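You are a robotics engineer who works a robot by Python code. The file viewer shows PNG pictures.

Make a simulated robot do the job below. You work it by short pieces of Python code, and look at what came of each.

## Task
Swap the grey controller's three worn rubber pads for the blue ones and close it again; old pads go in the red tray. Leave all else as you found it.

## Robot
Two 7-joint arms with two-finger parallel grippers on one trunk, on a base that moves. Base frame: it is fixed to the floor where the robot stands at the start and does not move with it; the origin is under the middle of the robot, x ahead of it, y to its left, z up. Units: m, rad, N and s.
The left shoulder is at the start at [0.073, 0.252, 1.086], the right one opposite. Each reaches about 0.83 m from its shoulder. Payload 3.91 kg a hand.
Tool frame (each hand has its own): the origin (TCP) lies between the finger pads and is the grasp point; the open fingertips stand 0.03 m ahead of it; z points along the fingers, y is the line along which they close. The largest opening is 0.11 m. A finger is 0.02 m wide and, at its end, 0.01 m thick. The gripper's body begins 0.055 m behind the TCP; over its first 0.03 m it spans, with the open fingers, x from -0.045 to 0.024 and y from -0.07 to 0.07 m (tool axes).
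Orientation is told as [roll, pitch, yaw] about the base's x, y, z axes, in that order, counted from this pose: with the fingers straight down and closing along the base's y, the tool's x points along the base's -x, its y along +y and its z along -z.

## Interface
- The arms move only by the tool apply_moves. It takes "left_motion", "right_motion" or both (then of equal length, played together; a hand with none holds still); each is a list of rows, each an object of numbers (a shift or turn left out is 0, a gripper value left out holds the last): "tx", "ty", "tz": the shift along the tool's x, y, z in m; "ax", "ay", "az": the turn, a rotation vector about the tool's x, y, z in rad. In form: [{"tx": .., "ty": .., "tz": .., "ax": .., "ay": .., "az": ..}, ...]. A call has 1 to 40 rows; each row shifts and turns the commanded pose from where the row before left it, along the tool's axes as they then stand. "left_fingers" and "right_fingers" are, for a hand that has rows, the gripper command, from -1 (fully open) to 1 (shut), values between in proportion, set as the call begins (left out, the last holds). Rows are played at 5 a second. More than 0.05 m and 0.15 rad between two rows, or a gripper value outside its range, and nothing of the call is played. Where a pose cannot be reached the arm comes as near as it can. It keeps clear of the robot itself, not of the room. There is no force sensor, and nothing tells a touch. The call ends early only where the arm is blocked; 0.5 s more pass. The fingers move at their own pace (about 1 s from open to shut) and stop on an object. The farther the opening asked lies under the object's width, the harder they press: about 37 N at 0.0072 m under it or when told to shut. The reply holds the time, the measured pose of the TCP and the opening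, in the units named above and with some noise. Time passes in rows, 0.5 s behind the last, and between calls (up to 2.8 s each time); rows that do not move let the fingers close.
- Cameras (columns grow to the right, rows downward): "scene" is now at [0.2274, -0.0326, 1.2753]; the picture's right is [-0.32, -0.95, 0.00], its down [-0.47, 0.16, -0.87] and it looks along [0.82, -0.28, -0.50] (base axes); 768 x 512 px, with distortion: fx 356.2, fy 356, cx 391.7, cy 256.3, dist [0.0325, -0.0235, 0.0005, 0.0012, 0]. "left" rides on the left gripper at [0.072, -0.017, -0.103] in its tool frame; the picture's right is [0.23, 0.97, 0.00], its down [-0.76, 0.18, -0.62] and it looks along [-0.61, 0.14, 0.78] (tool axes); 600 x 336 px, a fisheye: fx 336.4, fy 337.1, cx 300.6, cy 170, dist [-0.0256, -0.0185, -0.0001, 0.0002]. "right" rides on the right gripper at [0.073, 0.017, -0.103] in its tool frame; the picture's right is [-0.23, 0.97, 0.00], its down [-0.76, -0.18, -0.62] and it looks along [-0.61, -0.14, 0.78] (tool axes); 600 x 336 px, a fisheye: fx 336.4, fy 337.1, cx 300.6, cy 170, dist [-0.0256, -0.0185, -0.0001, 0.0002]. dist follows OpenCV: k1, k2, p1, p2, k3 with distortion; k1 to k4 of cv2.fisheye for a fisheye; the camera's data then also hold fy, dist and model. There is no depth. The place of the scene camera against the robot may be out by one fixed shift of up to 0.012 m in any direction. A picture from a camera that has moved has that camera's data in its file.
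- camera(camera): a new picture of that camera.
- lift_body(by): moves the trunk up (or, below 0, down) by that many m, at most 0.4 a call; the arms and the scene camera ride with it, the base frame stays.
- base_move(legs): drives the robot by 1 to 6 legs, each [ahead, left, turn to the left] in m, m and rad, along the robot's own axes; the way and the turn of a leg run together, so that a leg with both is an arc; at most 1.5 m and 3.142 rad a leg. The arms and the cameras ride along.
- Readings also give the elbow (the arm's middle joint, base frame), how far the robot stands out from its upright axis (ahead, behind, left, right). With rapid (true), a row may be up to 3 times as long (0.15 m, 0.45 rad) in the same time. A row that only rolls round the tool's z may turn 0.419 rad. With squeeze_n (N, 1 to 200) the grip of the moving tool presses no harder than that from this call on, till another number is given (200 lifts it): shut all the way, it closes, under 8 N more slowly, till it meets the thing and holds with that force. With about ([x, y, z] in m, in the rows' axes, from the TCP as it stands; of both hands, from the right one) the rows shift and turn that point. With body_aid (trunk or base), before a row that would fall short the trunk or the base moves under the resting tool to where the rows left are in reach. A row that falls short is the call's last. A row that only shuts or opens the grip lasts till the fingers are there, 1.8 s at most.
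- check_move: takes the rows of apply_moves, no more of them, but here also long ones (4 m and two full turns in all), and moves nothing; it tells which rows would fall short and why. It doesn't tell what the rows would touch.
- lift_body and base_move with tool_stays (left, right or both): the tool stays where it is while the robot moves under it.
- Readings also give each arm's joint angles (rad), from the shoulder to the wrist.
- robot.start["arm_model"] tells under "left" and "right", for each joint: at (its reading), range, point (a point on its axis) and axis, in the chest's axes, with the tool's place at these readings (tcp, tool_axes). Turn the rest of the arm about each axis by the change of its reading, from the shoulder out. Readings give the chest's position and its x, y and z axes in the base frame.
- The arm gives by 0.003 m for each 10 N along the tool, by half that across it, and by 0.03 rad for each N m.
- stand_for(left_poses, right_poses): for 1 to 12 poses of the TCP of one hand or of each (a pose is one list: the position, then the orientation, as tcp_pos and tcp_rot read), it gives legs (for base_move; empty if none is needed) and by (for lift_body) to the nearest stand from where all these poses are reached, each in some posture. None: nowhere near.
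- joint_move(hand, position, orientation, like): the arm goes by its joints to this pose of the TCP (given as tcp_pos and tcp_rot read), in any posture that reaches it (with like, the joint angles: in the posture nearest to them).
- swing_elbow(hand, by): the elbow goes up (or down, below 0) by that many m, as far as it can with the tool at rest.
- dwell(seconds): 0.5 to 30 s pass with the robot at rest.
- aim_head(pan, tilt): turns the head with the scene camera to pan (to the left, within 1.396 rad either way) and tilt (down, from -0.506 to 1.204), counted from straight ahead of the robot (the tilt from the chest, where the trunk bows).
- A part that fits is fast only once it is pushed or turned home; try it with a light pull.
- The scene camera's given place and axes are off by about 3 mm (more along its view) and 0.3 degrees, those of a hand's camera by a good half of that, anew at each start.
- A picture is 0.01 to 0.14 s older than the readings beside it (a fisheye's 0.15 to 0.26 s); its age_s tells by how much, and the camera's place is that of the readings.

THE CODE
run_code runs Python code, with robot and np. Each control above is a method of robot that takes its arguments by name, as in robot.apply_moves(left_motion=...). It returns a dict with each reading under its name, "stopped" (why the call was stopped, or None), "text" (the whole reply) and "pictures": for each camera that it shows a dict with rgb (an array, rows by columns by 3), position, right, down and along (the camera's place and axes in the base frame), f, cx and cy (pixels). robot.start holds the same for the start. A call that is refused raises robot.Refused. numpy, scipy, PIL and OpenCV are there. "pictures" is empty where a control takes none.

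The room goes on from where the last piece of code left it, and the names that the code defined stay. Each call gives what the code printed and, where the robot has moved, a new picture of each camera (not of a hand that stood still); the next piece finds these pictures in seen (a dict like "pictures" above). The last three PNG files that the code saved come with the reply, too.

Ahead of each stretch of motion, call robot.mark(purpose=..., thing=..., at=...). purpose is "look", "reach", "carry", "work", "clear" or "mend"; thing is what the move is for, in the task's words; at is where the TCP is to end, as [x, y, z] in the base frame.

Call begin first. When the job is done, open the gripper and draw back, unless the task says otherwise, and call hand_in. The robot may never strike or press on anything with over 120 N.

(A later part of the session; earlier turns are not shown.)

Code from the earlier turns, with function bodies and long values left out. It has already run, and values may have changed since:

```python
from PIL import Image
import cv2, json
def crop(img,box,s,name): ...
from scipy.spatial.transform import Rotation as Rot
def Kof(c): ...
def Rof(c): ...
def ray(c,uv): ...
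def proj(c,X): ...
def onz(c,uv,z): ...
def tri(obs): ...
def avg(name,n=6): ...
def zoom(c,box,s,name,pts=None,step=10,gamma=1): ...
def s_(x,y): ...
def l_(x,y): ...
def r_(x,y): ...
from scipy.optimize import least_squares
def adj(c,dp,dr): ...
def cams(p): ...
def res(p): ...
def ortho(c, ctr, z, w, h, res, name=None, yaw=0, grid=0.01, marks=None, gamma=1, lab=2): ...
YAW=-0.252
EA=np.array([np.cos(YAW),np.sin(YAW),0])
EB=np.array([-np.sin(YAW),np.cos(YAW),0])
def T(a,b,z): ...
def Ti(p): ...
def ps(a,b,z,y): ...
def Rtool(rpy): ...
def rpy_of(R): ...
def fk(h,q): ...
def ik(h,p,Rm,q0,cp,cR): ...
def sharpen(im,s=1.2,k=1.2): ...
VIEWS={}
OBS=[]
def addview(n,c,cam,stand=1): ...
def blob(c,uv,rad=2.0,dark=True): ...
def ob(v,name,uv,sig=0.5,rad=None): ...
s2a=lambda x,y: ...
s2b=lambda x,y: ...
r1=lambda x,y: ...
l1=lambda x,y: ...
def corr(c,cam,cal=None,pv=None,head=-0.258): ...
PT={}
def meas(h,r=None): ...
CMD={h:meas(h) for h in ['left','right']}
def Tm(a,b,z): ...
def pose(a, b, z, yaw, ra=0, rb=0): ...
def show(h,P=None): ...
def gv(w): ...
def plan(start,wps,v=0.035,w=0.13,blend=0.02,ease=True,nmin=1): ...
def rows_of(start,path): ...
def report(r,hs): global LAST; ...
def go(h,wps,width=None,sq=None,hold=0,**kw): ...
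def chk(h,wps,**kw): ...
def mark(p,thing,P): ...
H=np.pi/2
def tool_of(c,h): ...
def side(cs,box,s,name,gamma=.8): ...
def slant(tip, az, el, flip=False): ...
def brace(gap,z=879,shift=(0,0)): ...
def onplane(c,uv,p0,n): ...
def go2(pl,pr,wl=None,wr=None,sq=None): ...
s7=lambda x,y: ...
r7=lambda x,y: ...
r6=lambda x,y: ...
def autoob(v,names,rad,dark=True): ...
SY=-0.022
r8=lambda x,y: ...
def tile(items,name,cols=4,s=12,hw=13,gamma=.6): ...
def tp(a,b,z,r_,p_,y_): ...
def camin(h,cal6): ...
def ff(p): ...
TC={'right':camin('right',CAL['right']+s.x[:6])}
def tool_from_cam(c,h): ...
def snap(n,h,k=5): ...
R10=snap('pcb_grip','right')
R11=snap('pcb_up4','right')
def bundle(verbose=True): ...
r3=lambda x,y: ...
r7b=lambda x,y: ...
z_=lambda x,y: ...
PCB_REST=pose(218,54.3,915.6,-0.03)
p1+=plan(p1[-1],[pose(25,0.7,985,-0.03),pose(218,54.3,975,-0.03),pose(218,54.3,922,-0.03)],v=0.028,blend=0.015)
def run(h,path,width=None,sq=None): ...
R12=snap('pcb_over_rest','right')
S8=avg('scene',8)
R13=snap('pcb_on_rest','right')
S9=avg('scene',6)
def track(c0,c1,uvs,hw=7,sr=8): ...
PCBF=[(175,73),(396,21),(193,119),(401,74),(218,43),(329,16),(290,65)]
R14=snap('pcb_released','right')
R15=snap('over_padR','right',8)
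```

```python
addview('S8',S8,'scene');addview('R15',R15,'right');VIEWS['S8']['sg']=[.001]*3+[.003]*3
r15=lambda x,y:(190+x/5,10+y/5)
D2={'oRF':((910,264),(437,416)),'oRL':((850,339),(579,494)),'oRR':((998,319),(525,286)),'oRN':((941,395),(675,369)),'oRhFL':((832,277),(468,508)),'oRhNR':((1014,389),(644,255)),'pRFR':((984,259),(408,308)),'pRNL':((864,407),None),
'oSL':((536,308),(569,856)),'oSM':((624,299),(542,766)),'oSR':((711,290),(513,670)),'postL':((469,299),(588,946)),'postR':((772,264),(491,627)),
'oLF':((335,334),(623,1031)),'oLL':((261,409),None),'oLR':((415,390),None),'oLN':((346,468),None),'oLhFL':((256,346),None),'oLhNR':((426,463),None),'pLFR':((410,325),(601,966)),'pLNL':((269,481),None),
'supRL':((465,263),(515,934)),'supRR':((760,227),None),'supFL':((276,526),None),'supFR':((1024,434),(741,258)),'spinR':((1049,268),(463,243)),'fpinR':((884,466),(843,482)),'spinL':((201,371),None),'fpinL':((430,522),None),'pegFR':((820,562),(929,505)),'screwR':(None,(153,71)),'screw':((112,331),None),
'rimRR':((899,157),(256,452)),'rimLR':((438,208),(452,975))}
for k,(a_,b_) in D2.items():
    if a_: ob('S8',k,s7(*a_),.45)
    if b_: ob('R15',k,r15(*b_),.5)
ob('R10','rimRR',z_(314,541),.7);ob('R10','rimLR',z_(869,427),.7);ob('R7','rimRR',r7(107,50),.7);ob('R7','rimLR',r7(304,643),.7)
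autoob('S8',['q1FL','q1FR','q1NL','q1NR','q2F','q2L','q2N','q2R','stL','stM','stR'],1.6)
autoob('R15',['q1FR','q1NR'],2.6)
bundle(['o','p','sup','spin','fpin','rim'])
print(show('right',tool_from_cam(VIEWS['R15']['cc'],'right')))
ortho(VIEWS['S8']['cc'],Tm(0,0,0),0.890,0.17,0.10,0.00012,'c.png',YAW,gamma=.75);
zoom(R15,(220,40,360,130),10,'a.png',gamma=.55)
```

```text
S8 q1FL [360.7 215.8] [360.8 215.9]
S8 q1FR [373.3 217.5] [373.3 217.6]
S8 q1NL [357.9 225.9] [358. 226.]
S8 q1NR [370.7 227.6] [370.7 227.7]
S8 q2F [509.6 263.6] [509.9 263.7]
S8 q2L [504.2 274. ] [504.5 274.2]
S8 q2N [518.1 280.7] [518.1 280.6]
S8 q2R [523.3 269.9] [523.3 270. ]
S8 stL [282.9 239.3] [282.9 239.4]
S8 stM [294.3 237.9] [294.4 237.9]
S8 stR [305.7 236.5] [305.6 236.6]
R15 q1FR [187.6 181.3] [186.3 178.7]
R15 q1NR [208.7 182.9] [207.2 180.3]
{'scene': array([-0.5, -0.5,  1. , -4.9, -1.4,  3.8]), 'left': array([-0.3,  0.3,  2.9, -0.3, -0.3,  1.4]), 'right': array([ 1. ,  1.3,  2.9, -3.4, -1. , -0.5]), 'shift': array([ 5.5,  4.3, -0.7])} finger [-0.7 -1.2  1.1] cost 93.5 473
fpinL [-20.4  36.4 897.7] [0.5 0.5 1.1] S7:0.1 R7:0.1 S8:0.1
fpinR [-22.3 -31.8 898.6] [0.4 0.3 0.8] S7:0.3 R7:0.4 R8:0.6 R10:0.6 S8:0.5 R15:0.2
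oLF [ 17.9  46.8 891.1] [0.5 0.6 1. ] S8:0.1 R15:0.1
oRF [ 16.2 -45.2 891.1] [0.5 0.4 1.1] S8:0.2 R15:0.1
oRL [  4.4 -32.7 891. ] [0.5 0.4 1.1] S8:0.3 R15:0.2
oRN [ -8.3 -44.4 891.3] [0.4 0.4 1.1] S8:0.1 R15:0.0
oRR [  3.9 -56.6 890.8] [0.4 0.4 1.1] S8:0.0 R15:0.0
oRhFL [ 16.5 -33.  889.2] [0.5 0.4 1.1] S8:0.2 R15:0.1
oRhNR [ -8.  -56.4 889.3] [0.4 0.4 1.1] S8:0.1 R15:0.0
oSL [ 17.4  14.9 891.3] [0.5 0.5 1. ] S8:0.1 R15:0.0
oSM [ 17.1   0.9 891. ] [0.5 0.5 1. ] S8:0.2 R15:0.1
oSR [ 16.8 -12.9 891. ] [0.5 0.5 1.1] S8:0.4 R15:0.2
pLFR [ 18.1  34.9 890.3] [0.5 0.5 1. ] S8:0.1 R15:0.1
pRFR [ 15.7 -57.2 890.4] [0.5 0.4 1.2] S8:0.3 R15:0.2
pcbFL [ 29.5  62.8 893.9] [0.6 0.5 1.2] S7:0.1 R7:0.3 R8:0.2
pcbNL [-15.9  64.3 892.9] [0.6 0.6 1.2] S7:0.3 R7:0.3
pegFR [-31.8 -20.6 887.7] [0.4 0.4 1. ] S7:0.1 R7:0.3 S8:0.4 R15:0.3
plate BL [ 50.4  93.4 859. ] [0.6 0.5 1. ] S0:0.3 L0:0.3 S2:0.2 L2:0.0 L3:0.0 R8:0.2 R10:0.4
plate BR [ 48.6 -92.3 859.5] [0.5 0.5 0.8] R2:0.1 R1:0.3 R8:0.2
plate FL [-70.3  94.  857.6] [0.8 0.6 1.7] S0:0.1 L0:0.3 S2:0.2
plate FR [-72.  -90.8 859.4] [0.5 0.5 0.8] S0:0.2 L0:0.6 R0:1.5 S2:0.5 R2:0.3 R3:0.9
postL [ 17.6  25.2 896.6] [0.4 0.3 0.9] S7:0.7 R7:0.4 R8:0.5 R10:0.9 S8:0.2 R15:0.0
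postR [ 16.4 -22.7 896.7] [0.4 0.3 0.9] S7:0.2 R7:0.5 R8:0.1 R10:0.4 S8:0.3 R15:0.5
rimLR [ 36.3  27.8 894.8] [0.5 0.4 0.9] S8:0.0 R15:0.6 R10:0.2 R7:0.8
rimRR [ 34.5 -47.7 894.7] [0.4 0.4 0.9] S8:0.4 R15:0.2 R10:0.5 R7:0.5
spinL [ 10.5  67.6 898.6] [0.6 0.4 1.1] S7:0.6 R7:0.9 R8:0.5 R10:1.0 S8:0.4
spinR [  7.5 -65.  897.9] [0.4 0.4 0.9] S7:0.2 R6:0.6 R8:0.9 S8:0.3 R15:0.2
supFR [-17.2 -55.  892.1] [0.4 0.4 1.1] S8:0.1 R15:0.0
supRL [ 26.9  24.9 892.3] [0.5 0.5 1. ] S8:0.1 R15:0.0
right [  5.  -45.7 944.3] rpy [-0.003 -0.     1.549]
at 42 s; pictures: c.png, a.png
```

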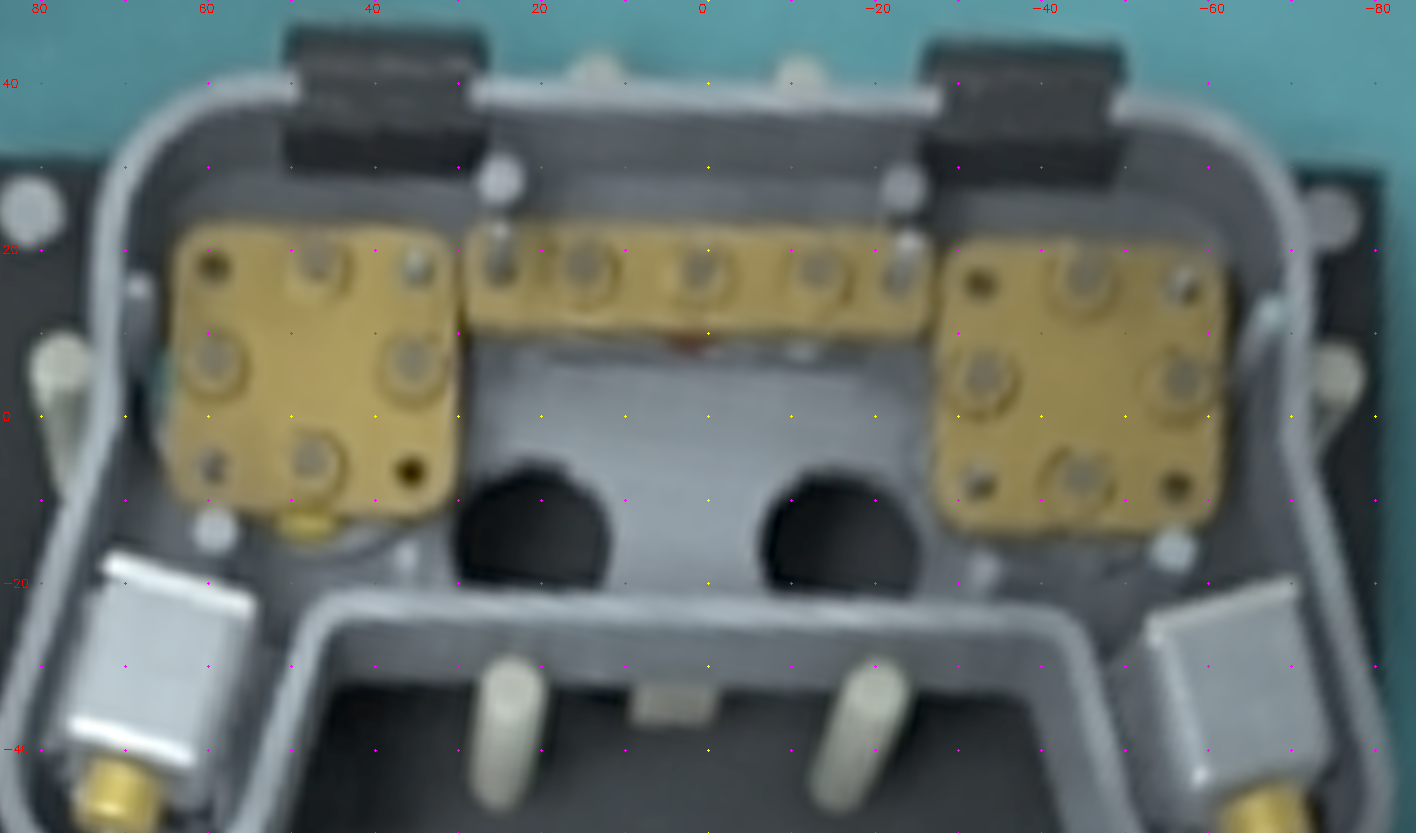

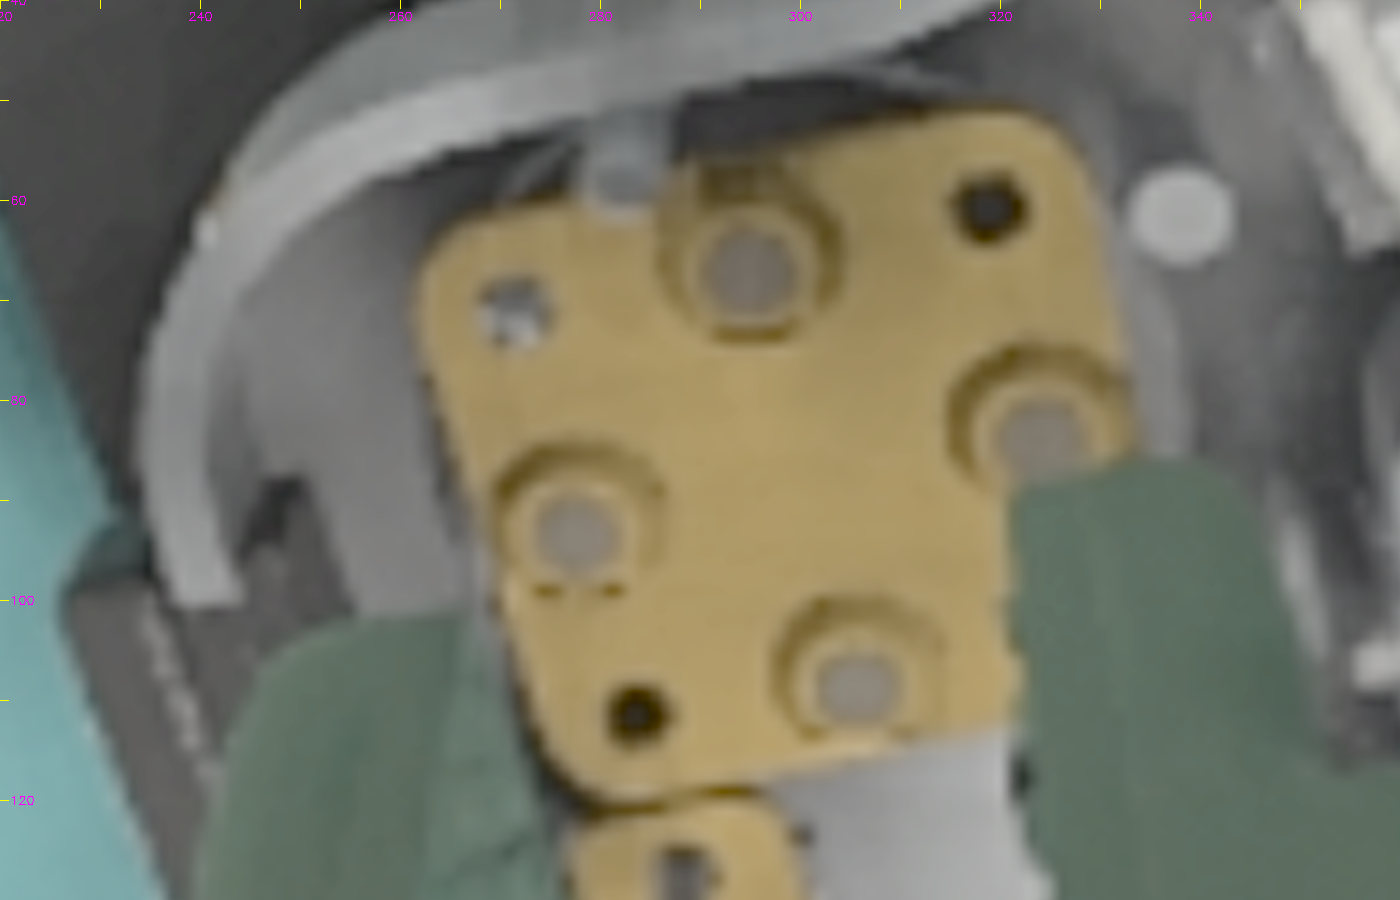

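```python
t=TC['right']
cc=dict(t);cc['rgb']=R12['rgb']
def toolplane(c,x0,name,yr=(-.03,.03),zr=(0.005,0.036),res=0.00005,gamma=.6):
    ys=np.arange(yr[0],yr[1],res);zs=np.arange(zr[0],zr[1],res);Y,Z=np.meshgrid(ys,zs)
    uv=proj(t,np.c_[np.full(Y.size,x0),Y.ravel(),Z.ravel()]).reshape(*Y.shape,2).astype(np.float32)
    im=np.ascontiguousarray((255*(cv2.remap(c['rgb'],uv[...,0],uv[...,1],cv2.INTER_CUBIC)/255.)**gamma).astype(np.uint8))
    for y in np.arange(yr[0],yr[1],.002):
        for z in np.arange(.006,zr[1],.002): cv2.circle(im,(int((y-yr[0])/res),int((z-zr[0])/res)),1,(255,0,255),-1)
        if round(y*1000)%4==0: cv2.putText(im,'%d'%round(y*1000),(int((y-yr[0])/res)-8,12),0,.4,(255,0,0),1)
    for z in np.arange(.006,zr[1],.004): cv2.putText(im,'%d'%round(z*1000),(2,int((z-zr[0])/res)+4),0,.4,(255,0,0),1)
    Image.fromarray(im).save(name)
toolplane(R14,0.0085,'a.png')
toolplane(R15,0.0085,'b.png')
ortho(VIEWS['R15']['cc'],Tm(4,-45,0),0.8935,0.075,0.085,0.00008,'c.png',YAW,gamma=.55,grid=.005);
```

```text
at 42 s; pictures: a.png, b.png, c.png
```

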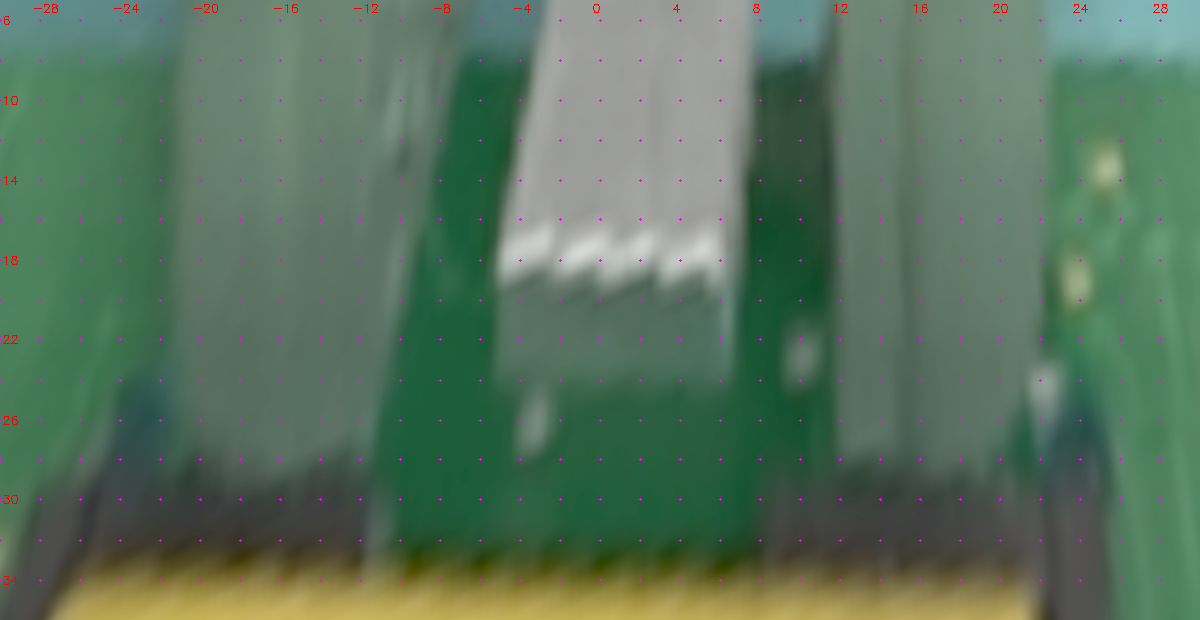

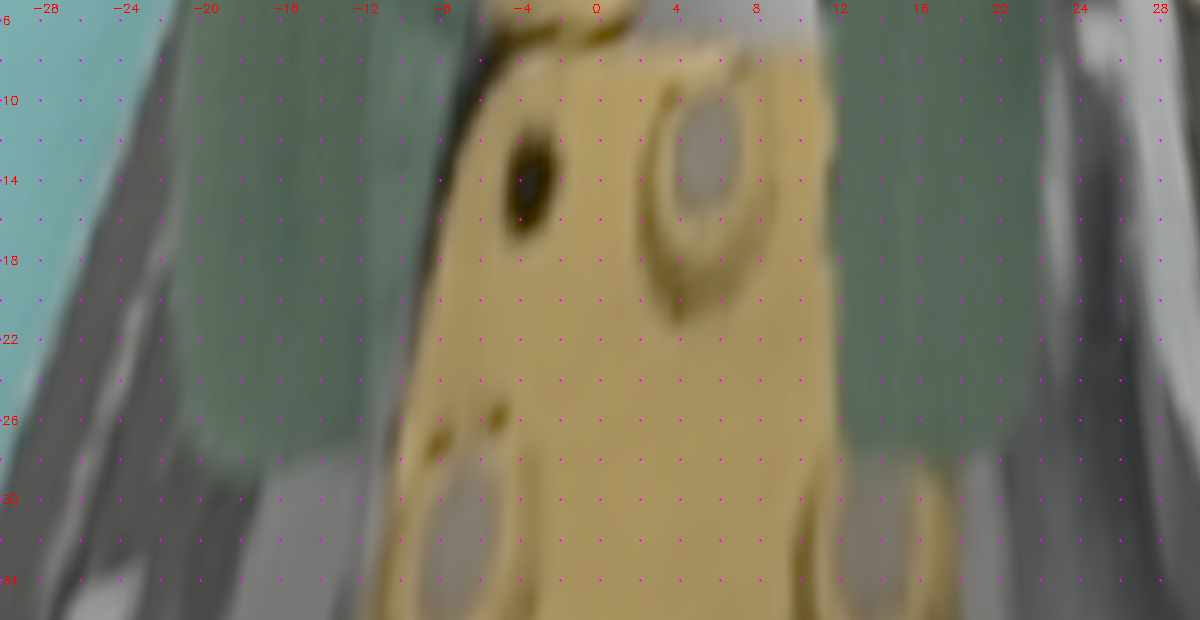

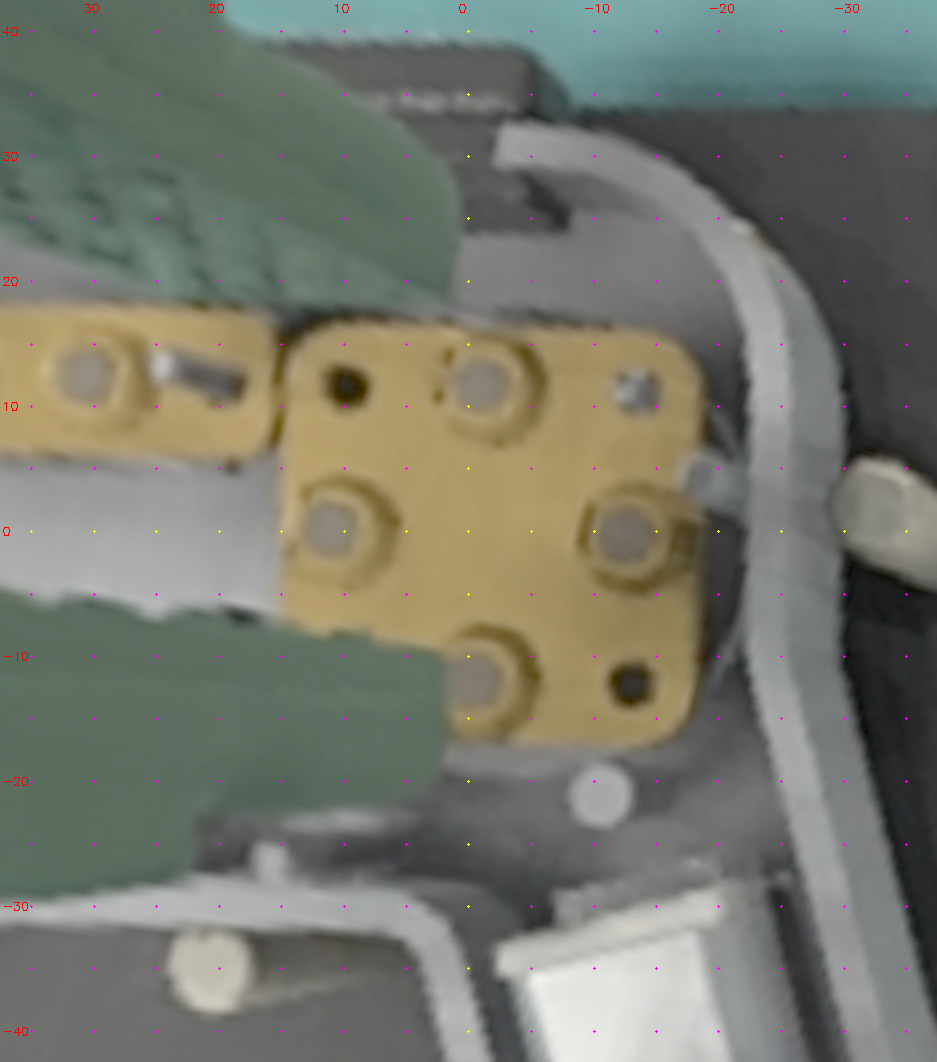

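```python
def cam_at(h,P,img=None):
    t=TC[h];p,R=P;c=dict(t);c['position']=p+R@t['position']
    for k in ('right','down','along'): c[k]=R@t[k]
    if img is not None:c['rgb']=img['rgb']
    return c
def match(cref,cnew,X,hw=0.004,sr=0.004,res=0.0001):
    # find the horizontal patch round X (seen in cref) in cnew; returns pixel in cnew and score
    a=ortho(cref,X,X[2],2*hw,2*hw,res,None,YAW,grid=0).astype(np.float32);b=ortho(cnew,X,X[2],2*(hw+sr),2*(hw+sr),res,None,YAW,grid=0).astype(np.float32)
    m=cv2.matchTemplate(b,a,cv2.TM_CCOEFF_NORMED);_,mx,_,(x,y)=cv2.minMaxLoc(m);dx=dy=0
    if 0<x<m.shape[1]-1: dx=.5*(m[y,x-1]-m[y,x+1])/(m[y,x-1]-2*m[y,x]+m[y,x+1])
    if 0<y<m.shape[0]-1: dy=.5*(m[y-1,x]-m[y+1,x])/(m[y-1,x]-2*m[y,x]+m[y+1,x])
    x0=(b.shape[1]-a.shape[1])/2;y0=(b.shape[0]-a.shape[0])/2
    return proj(cnew,X-(x+dx-x0)*res*EB-(y+dy-y0)*res*EA),mx
def pnp(h,P,Xs,uvs,sig=.3,sp=.0015,sr=.003):
    Xs=np.array(Xs);uvs=np.array(uvs)
    mk=lambda p:(P[0]+p[:3],Rot.from_rotvec(p[3:]).as_matrix()@P[1])
    def f(p):
        e=(proj(cam_at(h,mk(p)),Xs)-uvs)/sig;return np.r_[(e/(1+(e/2)**2)**.25).ravel(),p[:3]/sp,p[3:]/sr]
    s=least_squares(f,np.zeros(6),x_scale=.001);Q=mk(s.x);return Q,np.linalg.norm(proj(cam_at(h,Q),Xs)-uvs,axis=1)
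def locate(img,ref,names,h='right',P=None,thr=.75,hw=.003,quiet=False,**kw):
    P=P or meas(h);cref=VIEWS[ref]['cc'] if isinstance(ref,str) else ref;Q=P
    for sr_ in (.003,.001):
        c=cam_at(h,Q,img);ms=[(n,)+match(cref,c,PT[n],hw,sr_) for n in names];ms=[m for m in ms if m[2]>thr]
        Q,e=pnp(h,P,[PT[m[0]] for m in ms],[m[1] for m in ms],**kw)
    if not quiet: print('seen at',show(h,Q),' '.join('%s %.1f'%(m[0],x) for m,x in zip(ms,e)))
    return Q,cam_at(h,Q,img)
mark('reach','worn right pad',pose(3.7,-42.7,917.5,H+SY))
r=go('right',[pose(3.2,-42.2,929.5,H+SY)],width=33,nmin=3,hold=2)
R16=snap('padR_pre','right',6)
LM_R=['oRF','oRL','oRN','oRR','oRhFL','oRhNR','pRFR','oSL','oSM','oSR','supFR','screwR','supRL','oLF']
Q,c=locate(R16,'R15',LM_R)
zoom(R16,(200,30,400,170),7,'a.png',gamma=.6)
toolplane(R16,0.0085,'b.png',yr=(-.034,.034),zr=(0.014,0.046))
```

```text
t43.4 right [  1.2 -40.7 928.9] rpy [-0.002 -0.001  1.549] err [-2.   1.5 -0.6] [ 0.001 -0.002  0.   ] w 32.6
seen at right [  3.8 -42.3 928.8] rpy [-0.001 -0.002  1.547] oRF 0.6 oRL 0.2 oRhFL 0.0 oRhNR 0.1 pRFR 0.6 oSL 0.3 oSM 0.2 oSR 0.1 screwR 0.2 supRL 0.2
at 43 s; pictures: scene, right, a.png, b.png
```

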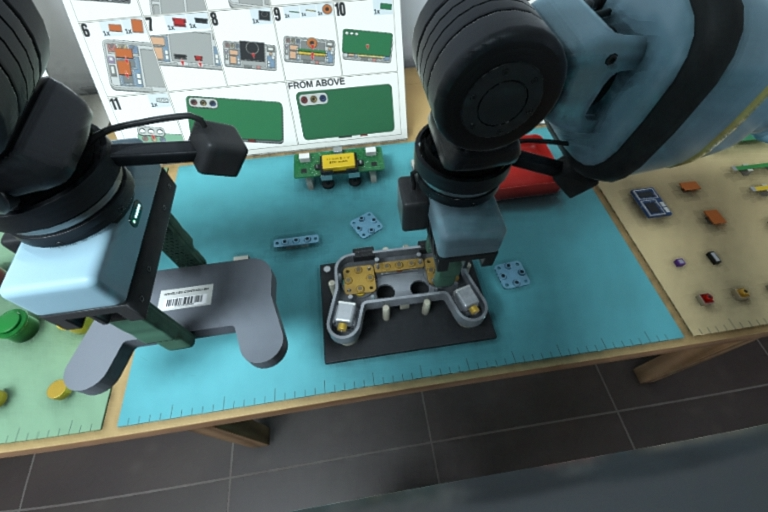

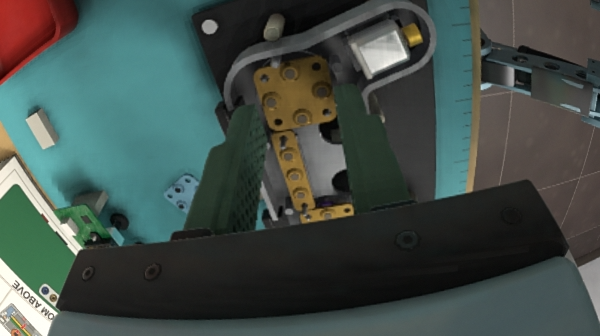

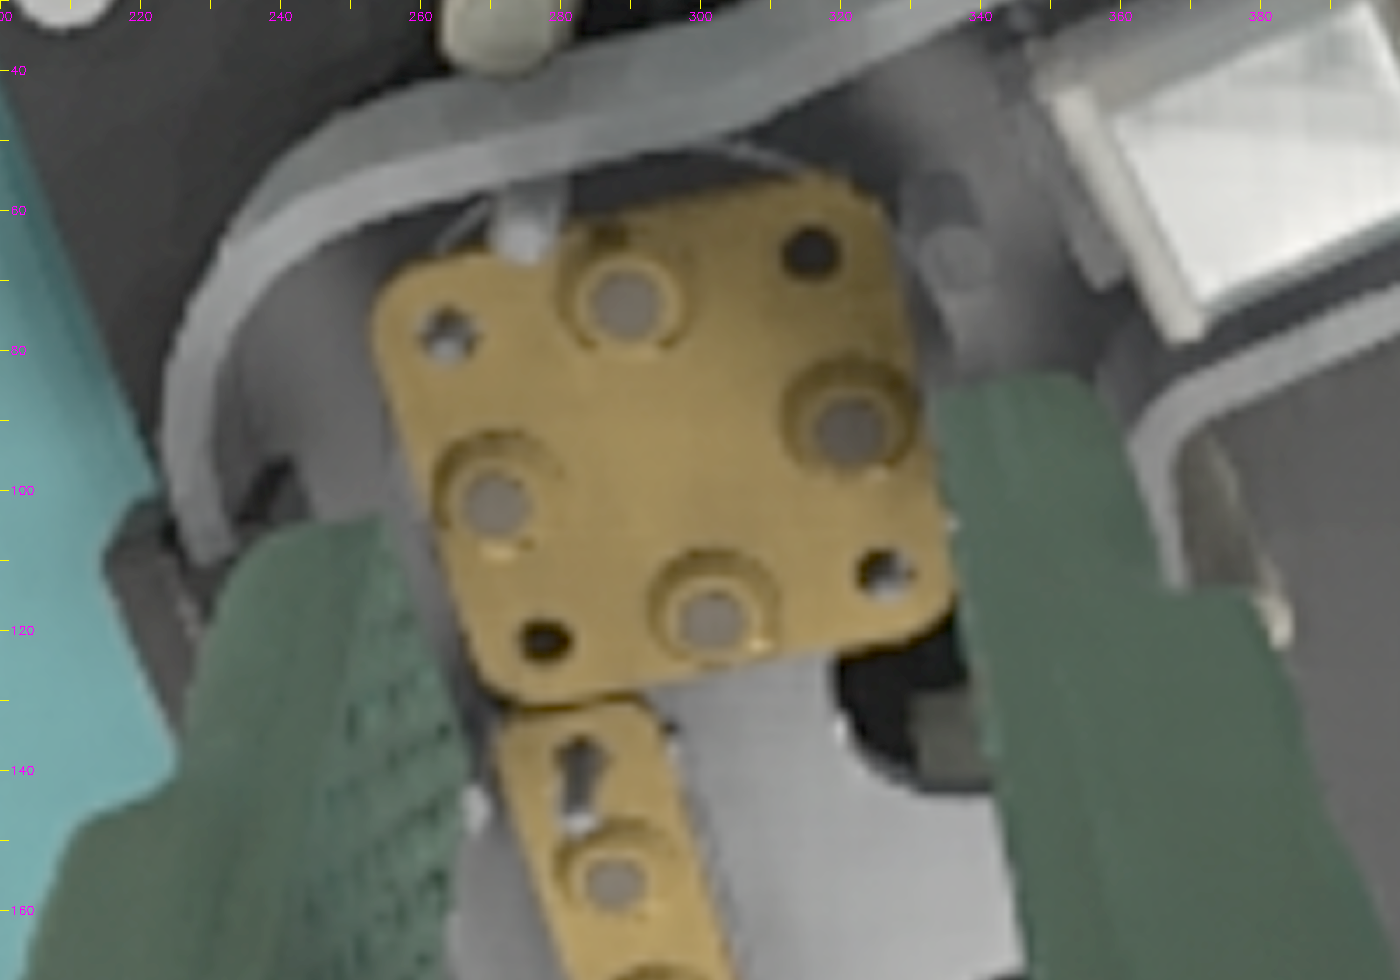

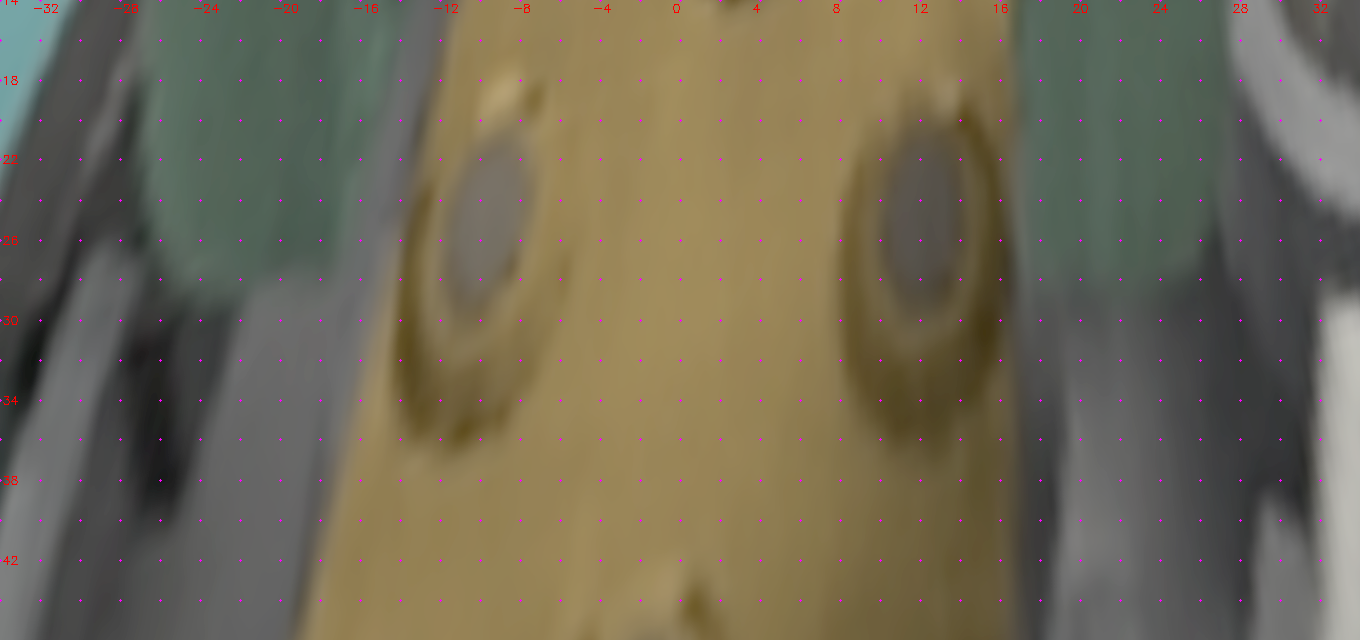

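```python
addview('R16',R16,'right');VIEWS['R16']['cc']=c
mark('reach','worn right pad',pose(3.7,-42.6,917,H+SY))
r=go('right',[pose(3.1,-42.5,919,H+SY)],nmin=5,hold=1)
R17=snap('padR_low','right',6)
Q,c17=locate(R17,'R16',LM_R,P=CMD['right'])
side([R16,R17],(200,40,400,150),6,'a.png',gamma=.6)
```

```text
t44.7 right [  2.8 -42.4 926.8] rpy [ 0.004 -0.007  1.548] err [-0.3  0.1  7.8] [ 0.007  0.004 -0.001] w 32.5
seen at right [  3.7 -41.5 925.9] rpy [-0.     0.002  1.546] oRF 0.0 oRL 0.0 oRN 0.2 oRR 0.2 oRhFL 0.0 oRhNR 0.2 pRFR 0.1 supFR 0.1 screwR 1.4
at 45 s; pictures: scene, a.png
```

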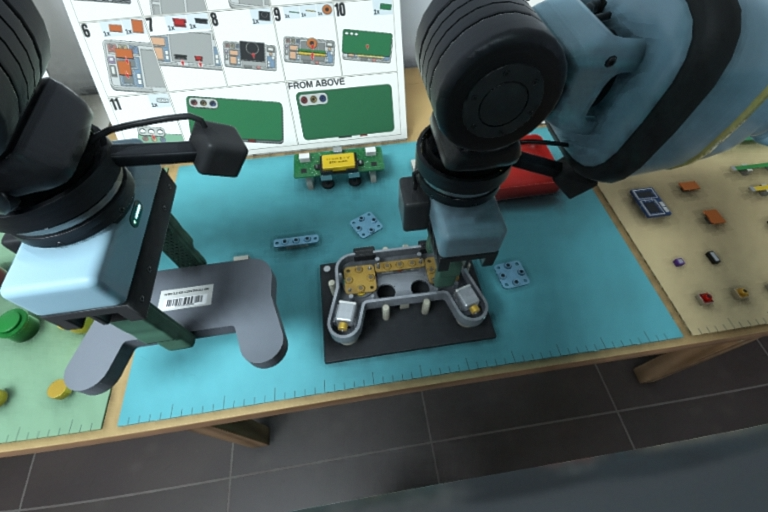

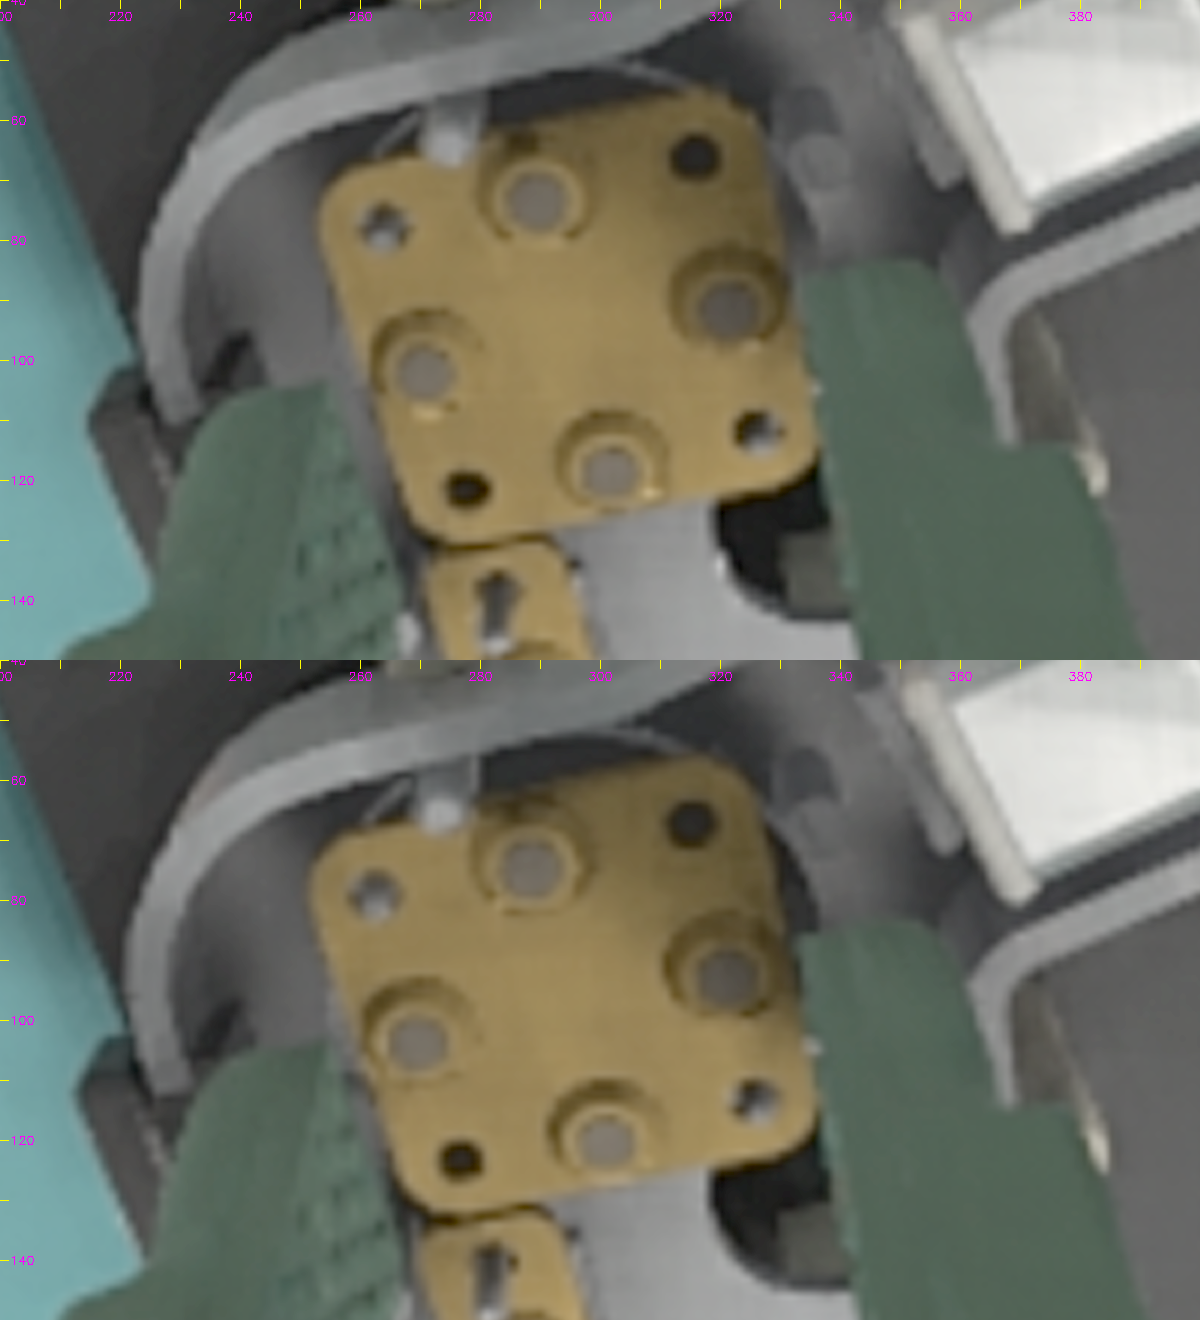

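```python
def corner(a,b,z,psi,yaw=H+SY,lean=0):
    # pose whose low fingertip corners (midway between the fingers) are at a,b,z; psi>0 leans the hand toward the tool's -x, lean>0 toward its +y
    R=Rtool([0,0,YAW+yaw])@Rot.from_rotvec([0,psi,0]).as_matrix()
    R=Rot.from_rotvec(lean*Rtool([0,0,YAW+yaw])[:,0]).as_matrix()@R
    return Tm(a,b,z)-R@np.array([-0.0097*np.sign(psi),0,0.0285]),R
def corner_of(P,sgn=1,y=0): return np.round(Ti(P[0]+P[1]@np.array([-0.0097*sgn,y/1000,0.0285]))*1000,2)
PS=np.radians(30)
Pc=corner(2.4,-43,903,PS,lean=0.03);print(show('right',Pc),Ti(Pc[0]-0.19*Pc[1][:,2]),corner_of(Pc,1,17),corner_of(Pc,1,-17))
LP=pose(-25,300,985,H-.006)
chk('left',[LP]);chk('right',[pose(3.1,-42.5,933,H+SY),Pc,corner(2.4,-43,888,PS,lean=0.03)])
```

```text
right [  1.6 -37.1 932.5] rpy [-0.035  0.523  1.531] [-0.0012  0.058   1.097 ] [-14.59 -42.63 902.49] [ 19.39 -43.37 903.51]
every row is in reach
right hand would fall short: row 6 (row 6: the arm would meet the other arm; short by 0.013 m and 0.0 rad; the last pose is in reach with the trunk moved by -0.05 m; with body_aid the robot looks for a place from which the rows are in reach)
at 45 s; pictures: scene
```

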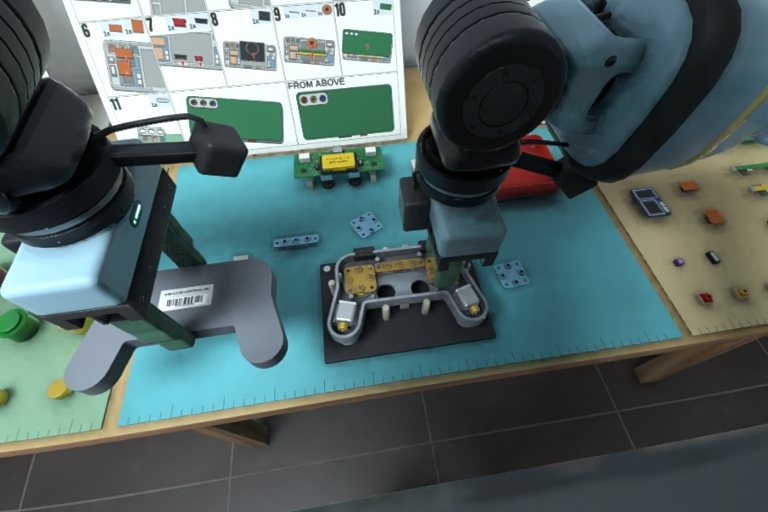

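```python
mark('mend','worn right pad',Pc)
pl=plan(CMD['left'],[LP],v=0.035);pr=plan(CMD['right'],[pose(3.1,-42.5,932,H+SY)],nmin=3)
r=go2(pl,pr)
t_=robot.check_move(right_motion=rows_of(CMD['right'],plan(CMD['right'],[Pc,corner(2.4,-43,888,PS,lean=0.03)])))['text'];print(t_)
if t_.startswith('every'):
    r=go('right',[Pc],width=33,hold=2)
    R18=snap('padR_pre2','right',6)
    Q,c18=locate(R18,'R16',LM_R,P=CMD['right'],thr=.6);print(corner_of(Q),corner_of(CMD['right']),r['right_joint angles'])
    zoom(R18,(180,0,420,170),5.5,'a.png',gamma=.6)
```

```text
t46.1 left [-29.1 301.3 983.7] rpy [-0.001  0.     1.567] err [-4.1  1.3 -1.3] [-0.    -0.001  0.002] w 63.3
t46.1 right [  1.4 -42.2 931.5] rpy [-0.003 -0.001  1.549] err [-1.7  0.3 -0.5] [ 0.001 -0.003  0.   ] w 32.6
every row is in reach
t47.8 right [  2.4 -38.2 931.4] rpy [-0.032  0.52   1.534] err [ 0.8 -1.1 -1.1] [0.003 0.002 0.001] w 32.6
seen at right [  2.1 -38.1 933.2] rpy [-0.034  0.525  1.53 ] oRF 0.6 oRL 0.0 oRR 0.7 oRhFL 0.1 oRhNR 0.3 oSR 0.3 screwR 0.9
[  2.88 -44.02 903.7 ] [  2.4 -43.  903. ] [2.421, 0.187, -1.857, 1.911, 1.82, -1.784, 0.094]
at 48 s; pictures: scene, right, left, a.png
```

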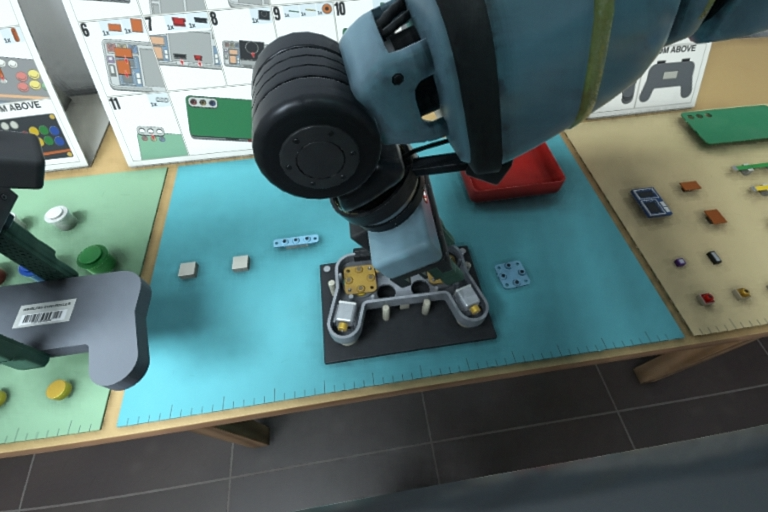

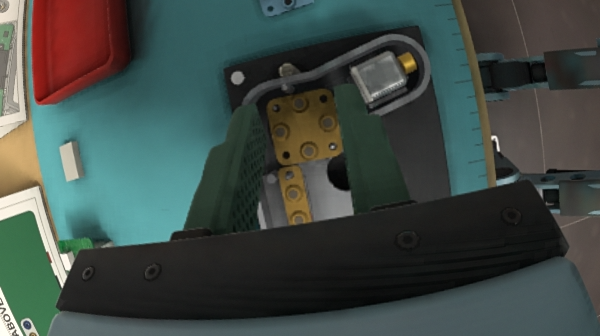

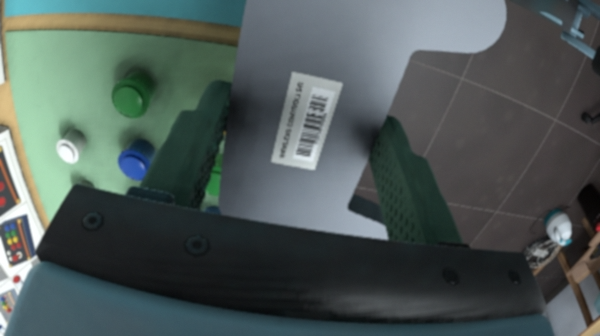

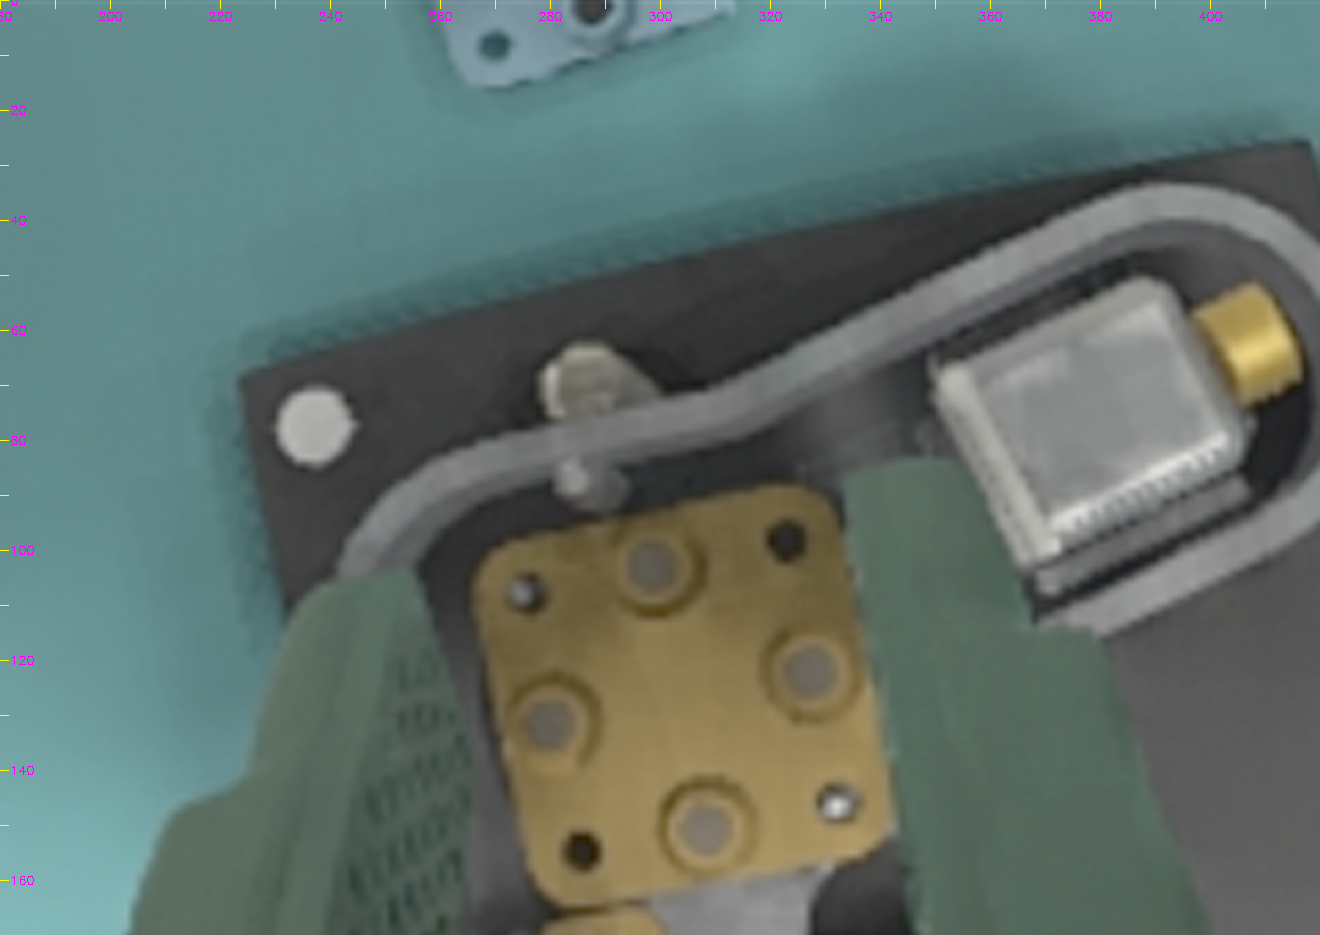

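```python
addview('R18',R18,'right');VIEWS['R18']['cc']=c18
Pg=corner(2.45,-42.1,888,PS,lean=0.03)
mark('reach','worn right pad',Pg)
r=go('right',[Pg],nmin=5,hold=1)
R19=snap('padR_low2','right',6)
Q,c19=locate(R19,'R18',LM_R,P=CMD['right'],thr=.6);print(corner_of(Q),corner_of(CMD['right']))
zoom(R19,(200,30,400,180),6.5,'a.png',gamma=.6)
```

```text
t49.0 right [  3.  -35.9 918.5] rpy [-0.031  0.517  1.534] err [1.3 0.4 1. ] [0.006 0.003 0.001] w 32.6
seen at right [  3.  -36.2 918.7] rpy [-0.037  0.523  1.527] oRF 0.1 oRL 0.4 oRN 0.0 oRR 0.3 oRhFL 0.3 oRhNR 0.7 oSL 1.4 oSR 0.6 screwR 0.5 supRL 2.5 oLF 0.9
[  3.79 -42.09 889.16] [  2.45 -42.1  888.  ]
at 49 s; pictures: scene, right, a.png
```

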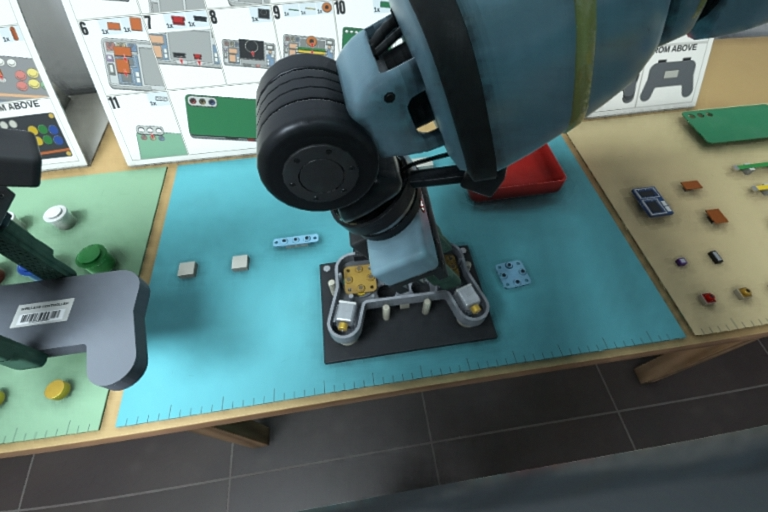

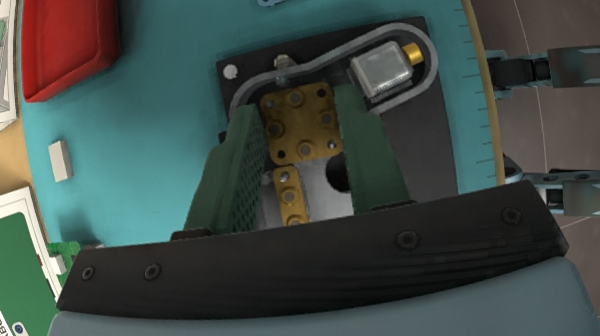

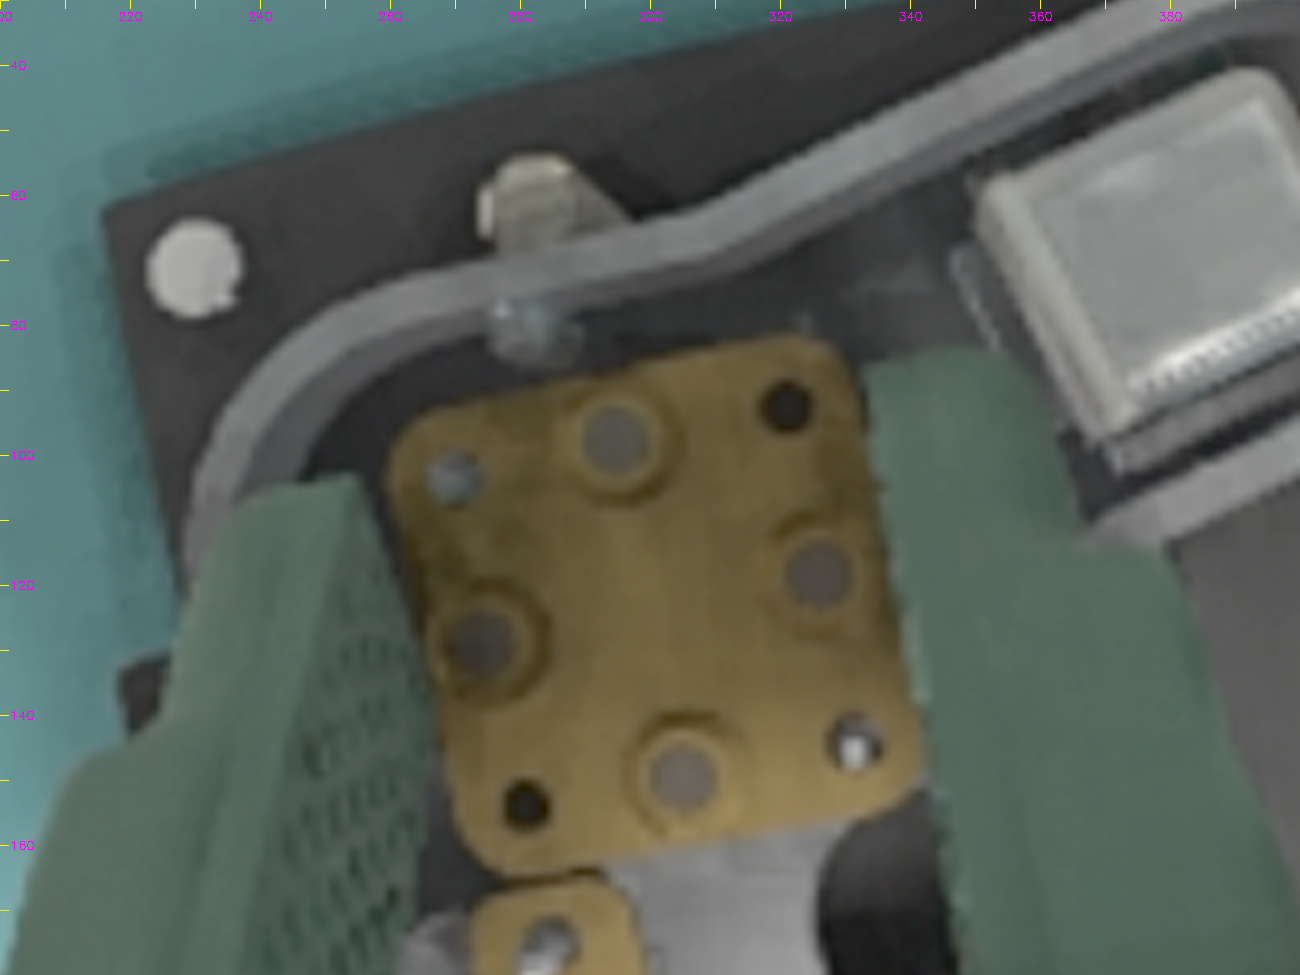

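```python
Pg=corner(2.6,-42.6,886.7,PS,lean=0.03)
mark('reach','worn right pad',Pg)
r=go('right',[Pg],nmin=1,hold=1)
R20=snap('padR_low3','right',4)
Q,c20=locate(R20,'R18',LM_R,P=CMD['right'],thr=.6);print(corner_of(Q),corner_of(CMD['right']))
r=go('right',[],width=0,sq=12,hold=3)
R21=snap('padR_grip','right',6)
Q,c21=locate(R21,'R18',LM_R,P=CMD['right'],thr=.6);print(corner_of(Q),corner_of(CMD['right']))
side([R20,R21],(220,65,380,180),5.5,'a.png',gamma=.6)
```

```text
t49.6 right [  2.  -36.8 917.5] rpy [-0.033  0.517  1.534] err [ 0.2 -0.   1.3] [0.006 0.001 0.002] w 33.1
seen at right [  2.8 -37.  918.3] rpy [-0.037  0.524  1.528] oRF 0.4 oRL 0.3 oRN 0.2 oRR 0.2 oRhFL 0.5 oRhNR 0.7 oSL 1.6 oSR 0.6 screwR 0.5 supRL 0.9 oLF 2.0
[  3.58 -42.87 888.81] [  2.6 -42.6 886.7]
t50.4 right [  1.8 -36.3 917.4] rpy [-0.039  0.523  1.533] err [-0.   0.4  1.2] [ 0.    -0.004  0.004] w 32.0
seen at right [  2.7 -36.6 918.4] rpy [-0.037  0.525  1.528] oRF 0.2 oRL 1.3 oRN 0.6 oRR 0.1 oRhFL 0.7 oRhNR 0.3 pRFR 0.9 oSL 3.1 oSR 0.6 screwR 0.8 supRL 1.6 oLF 1.4
[  3.53 -42.54 888.9 ] [  2.6 -42.6 886.7]
at 50 s; pictures: scene, a.png
```

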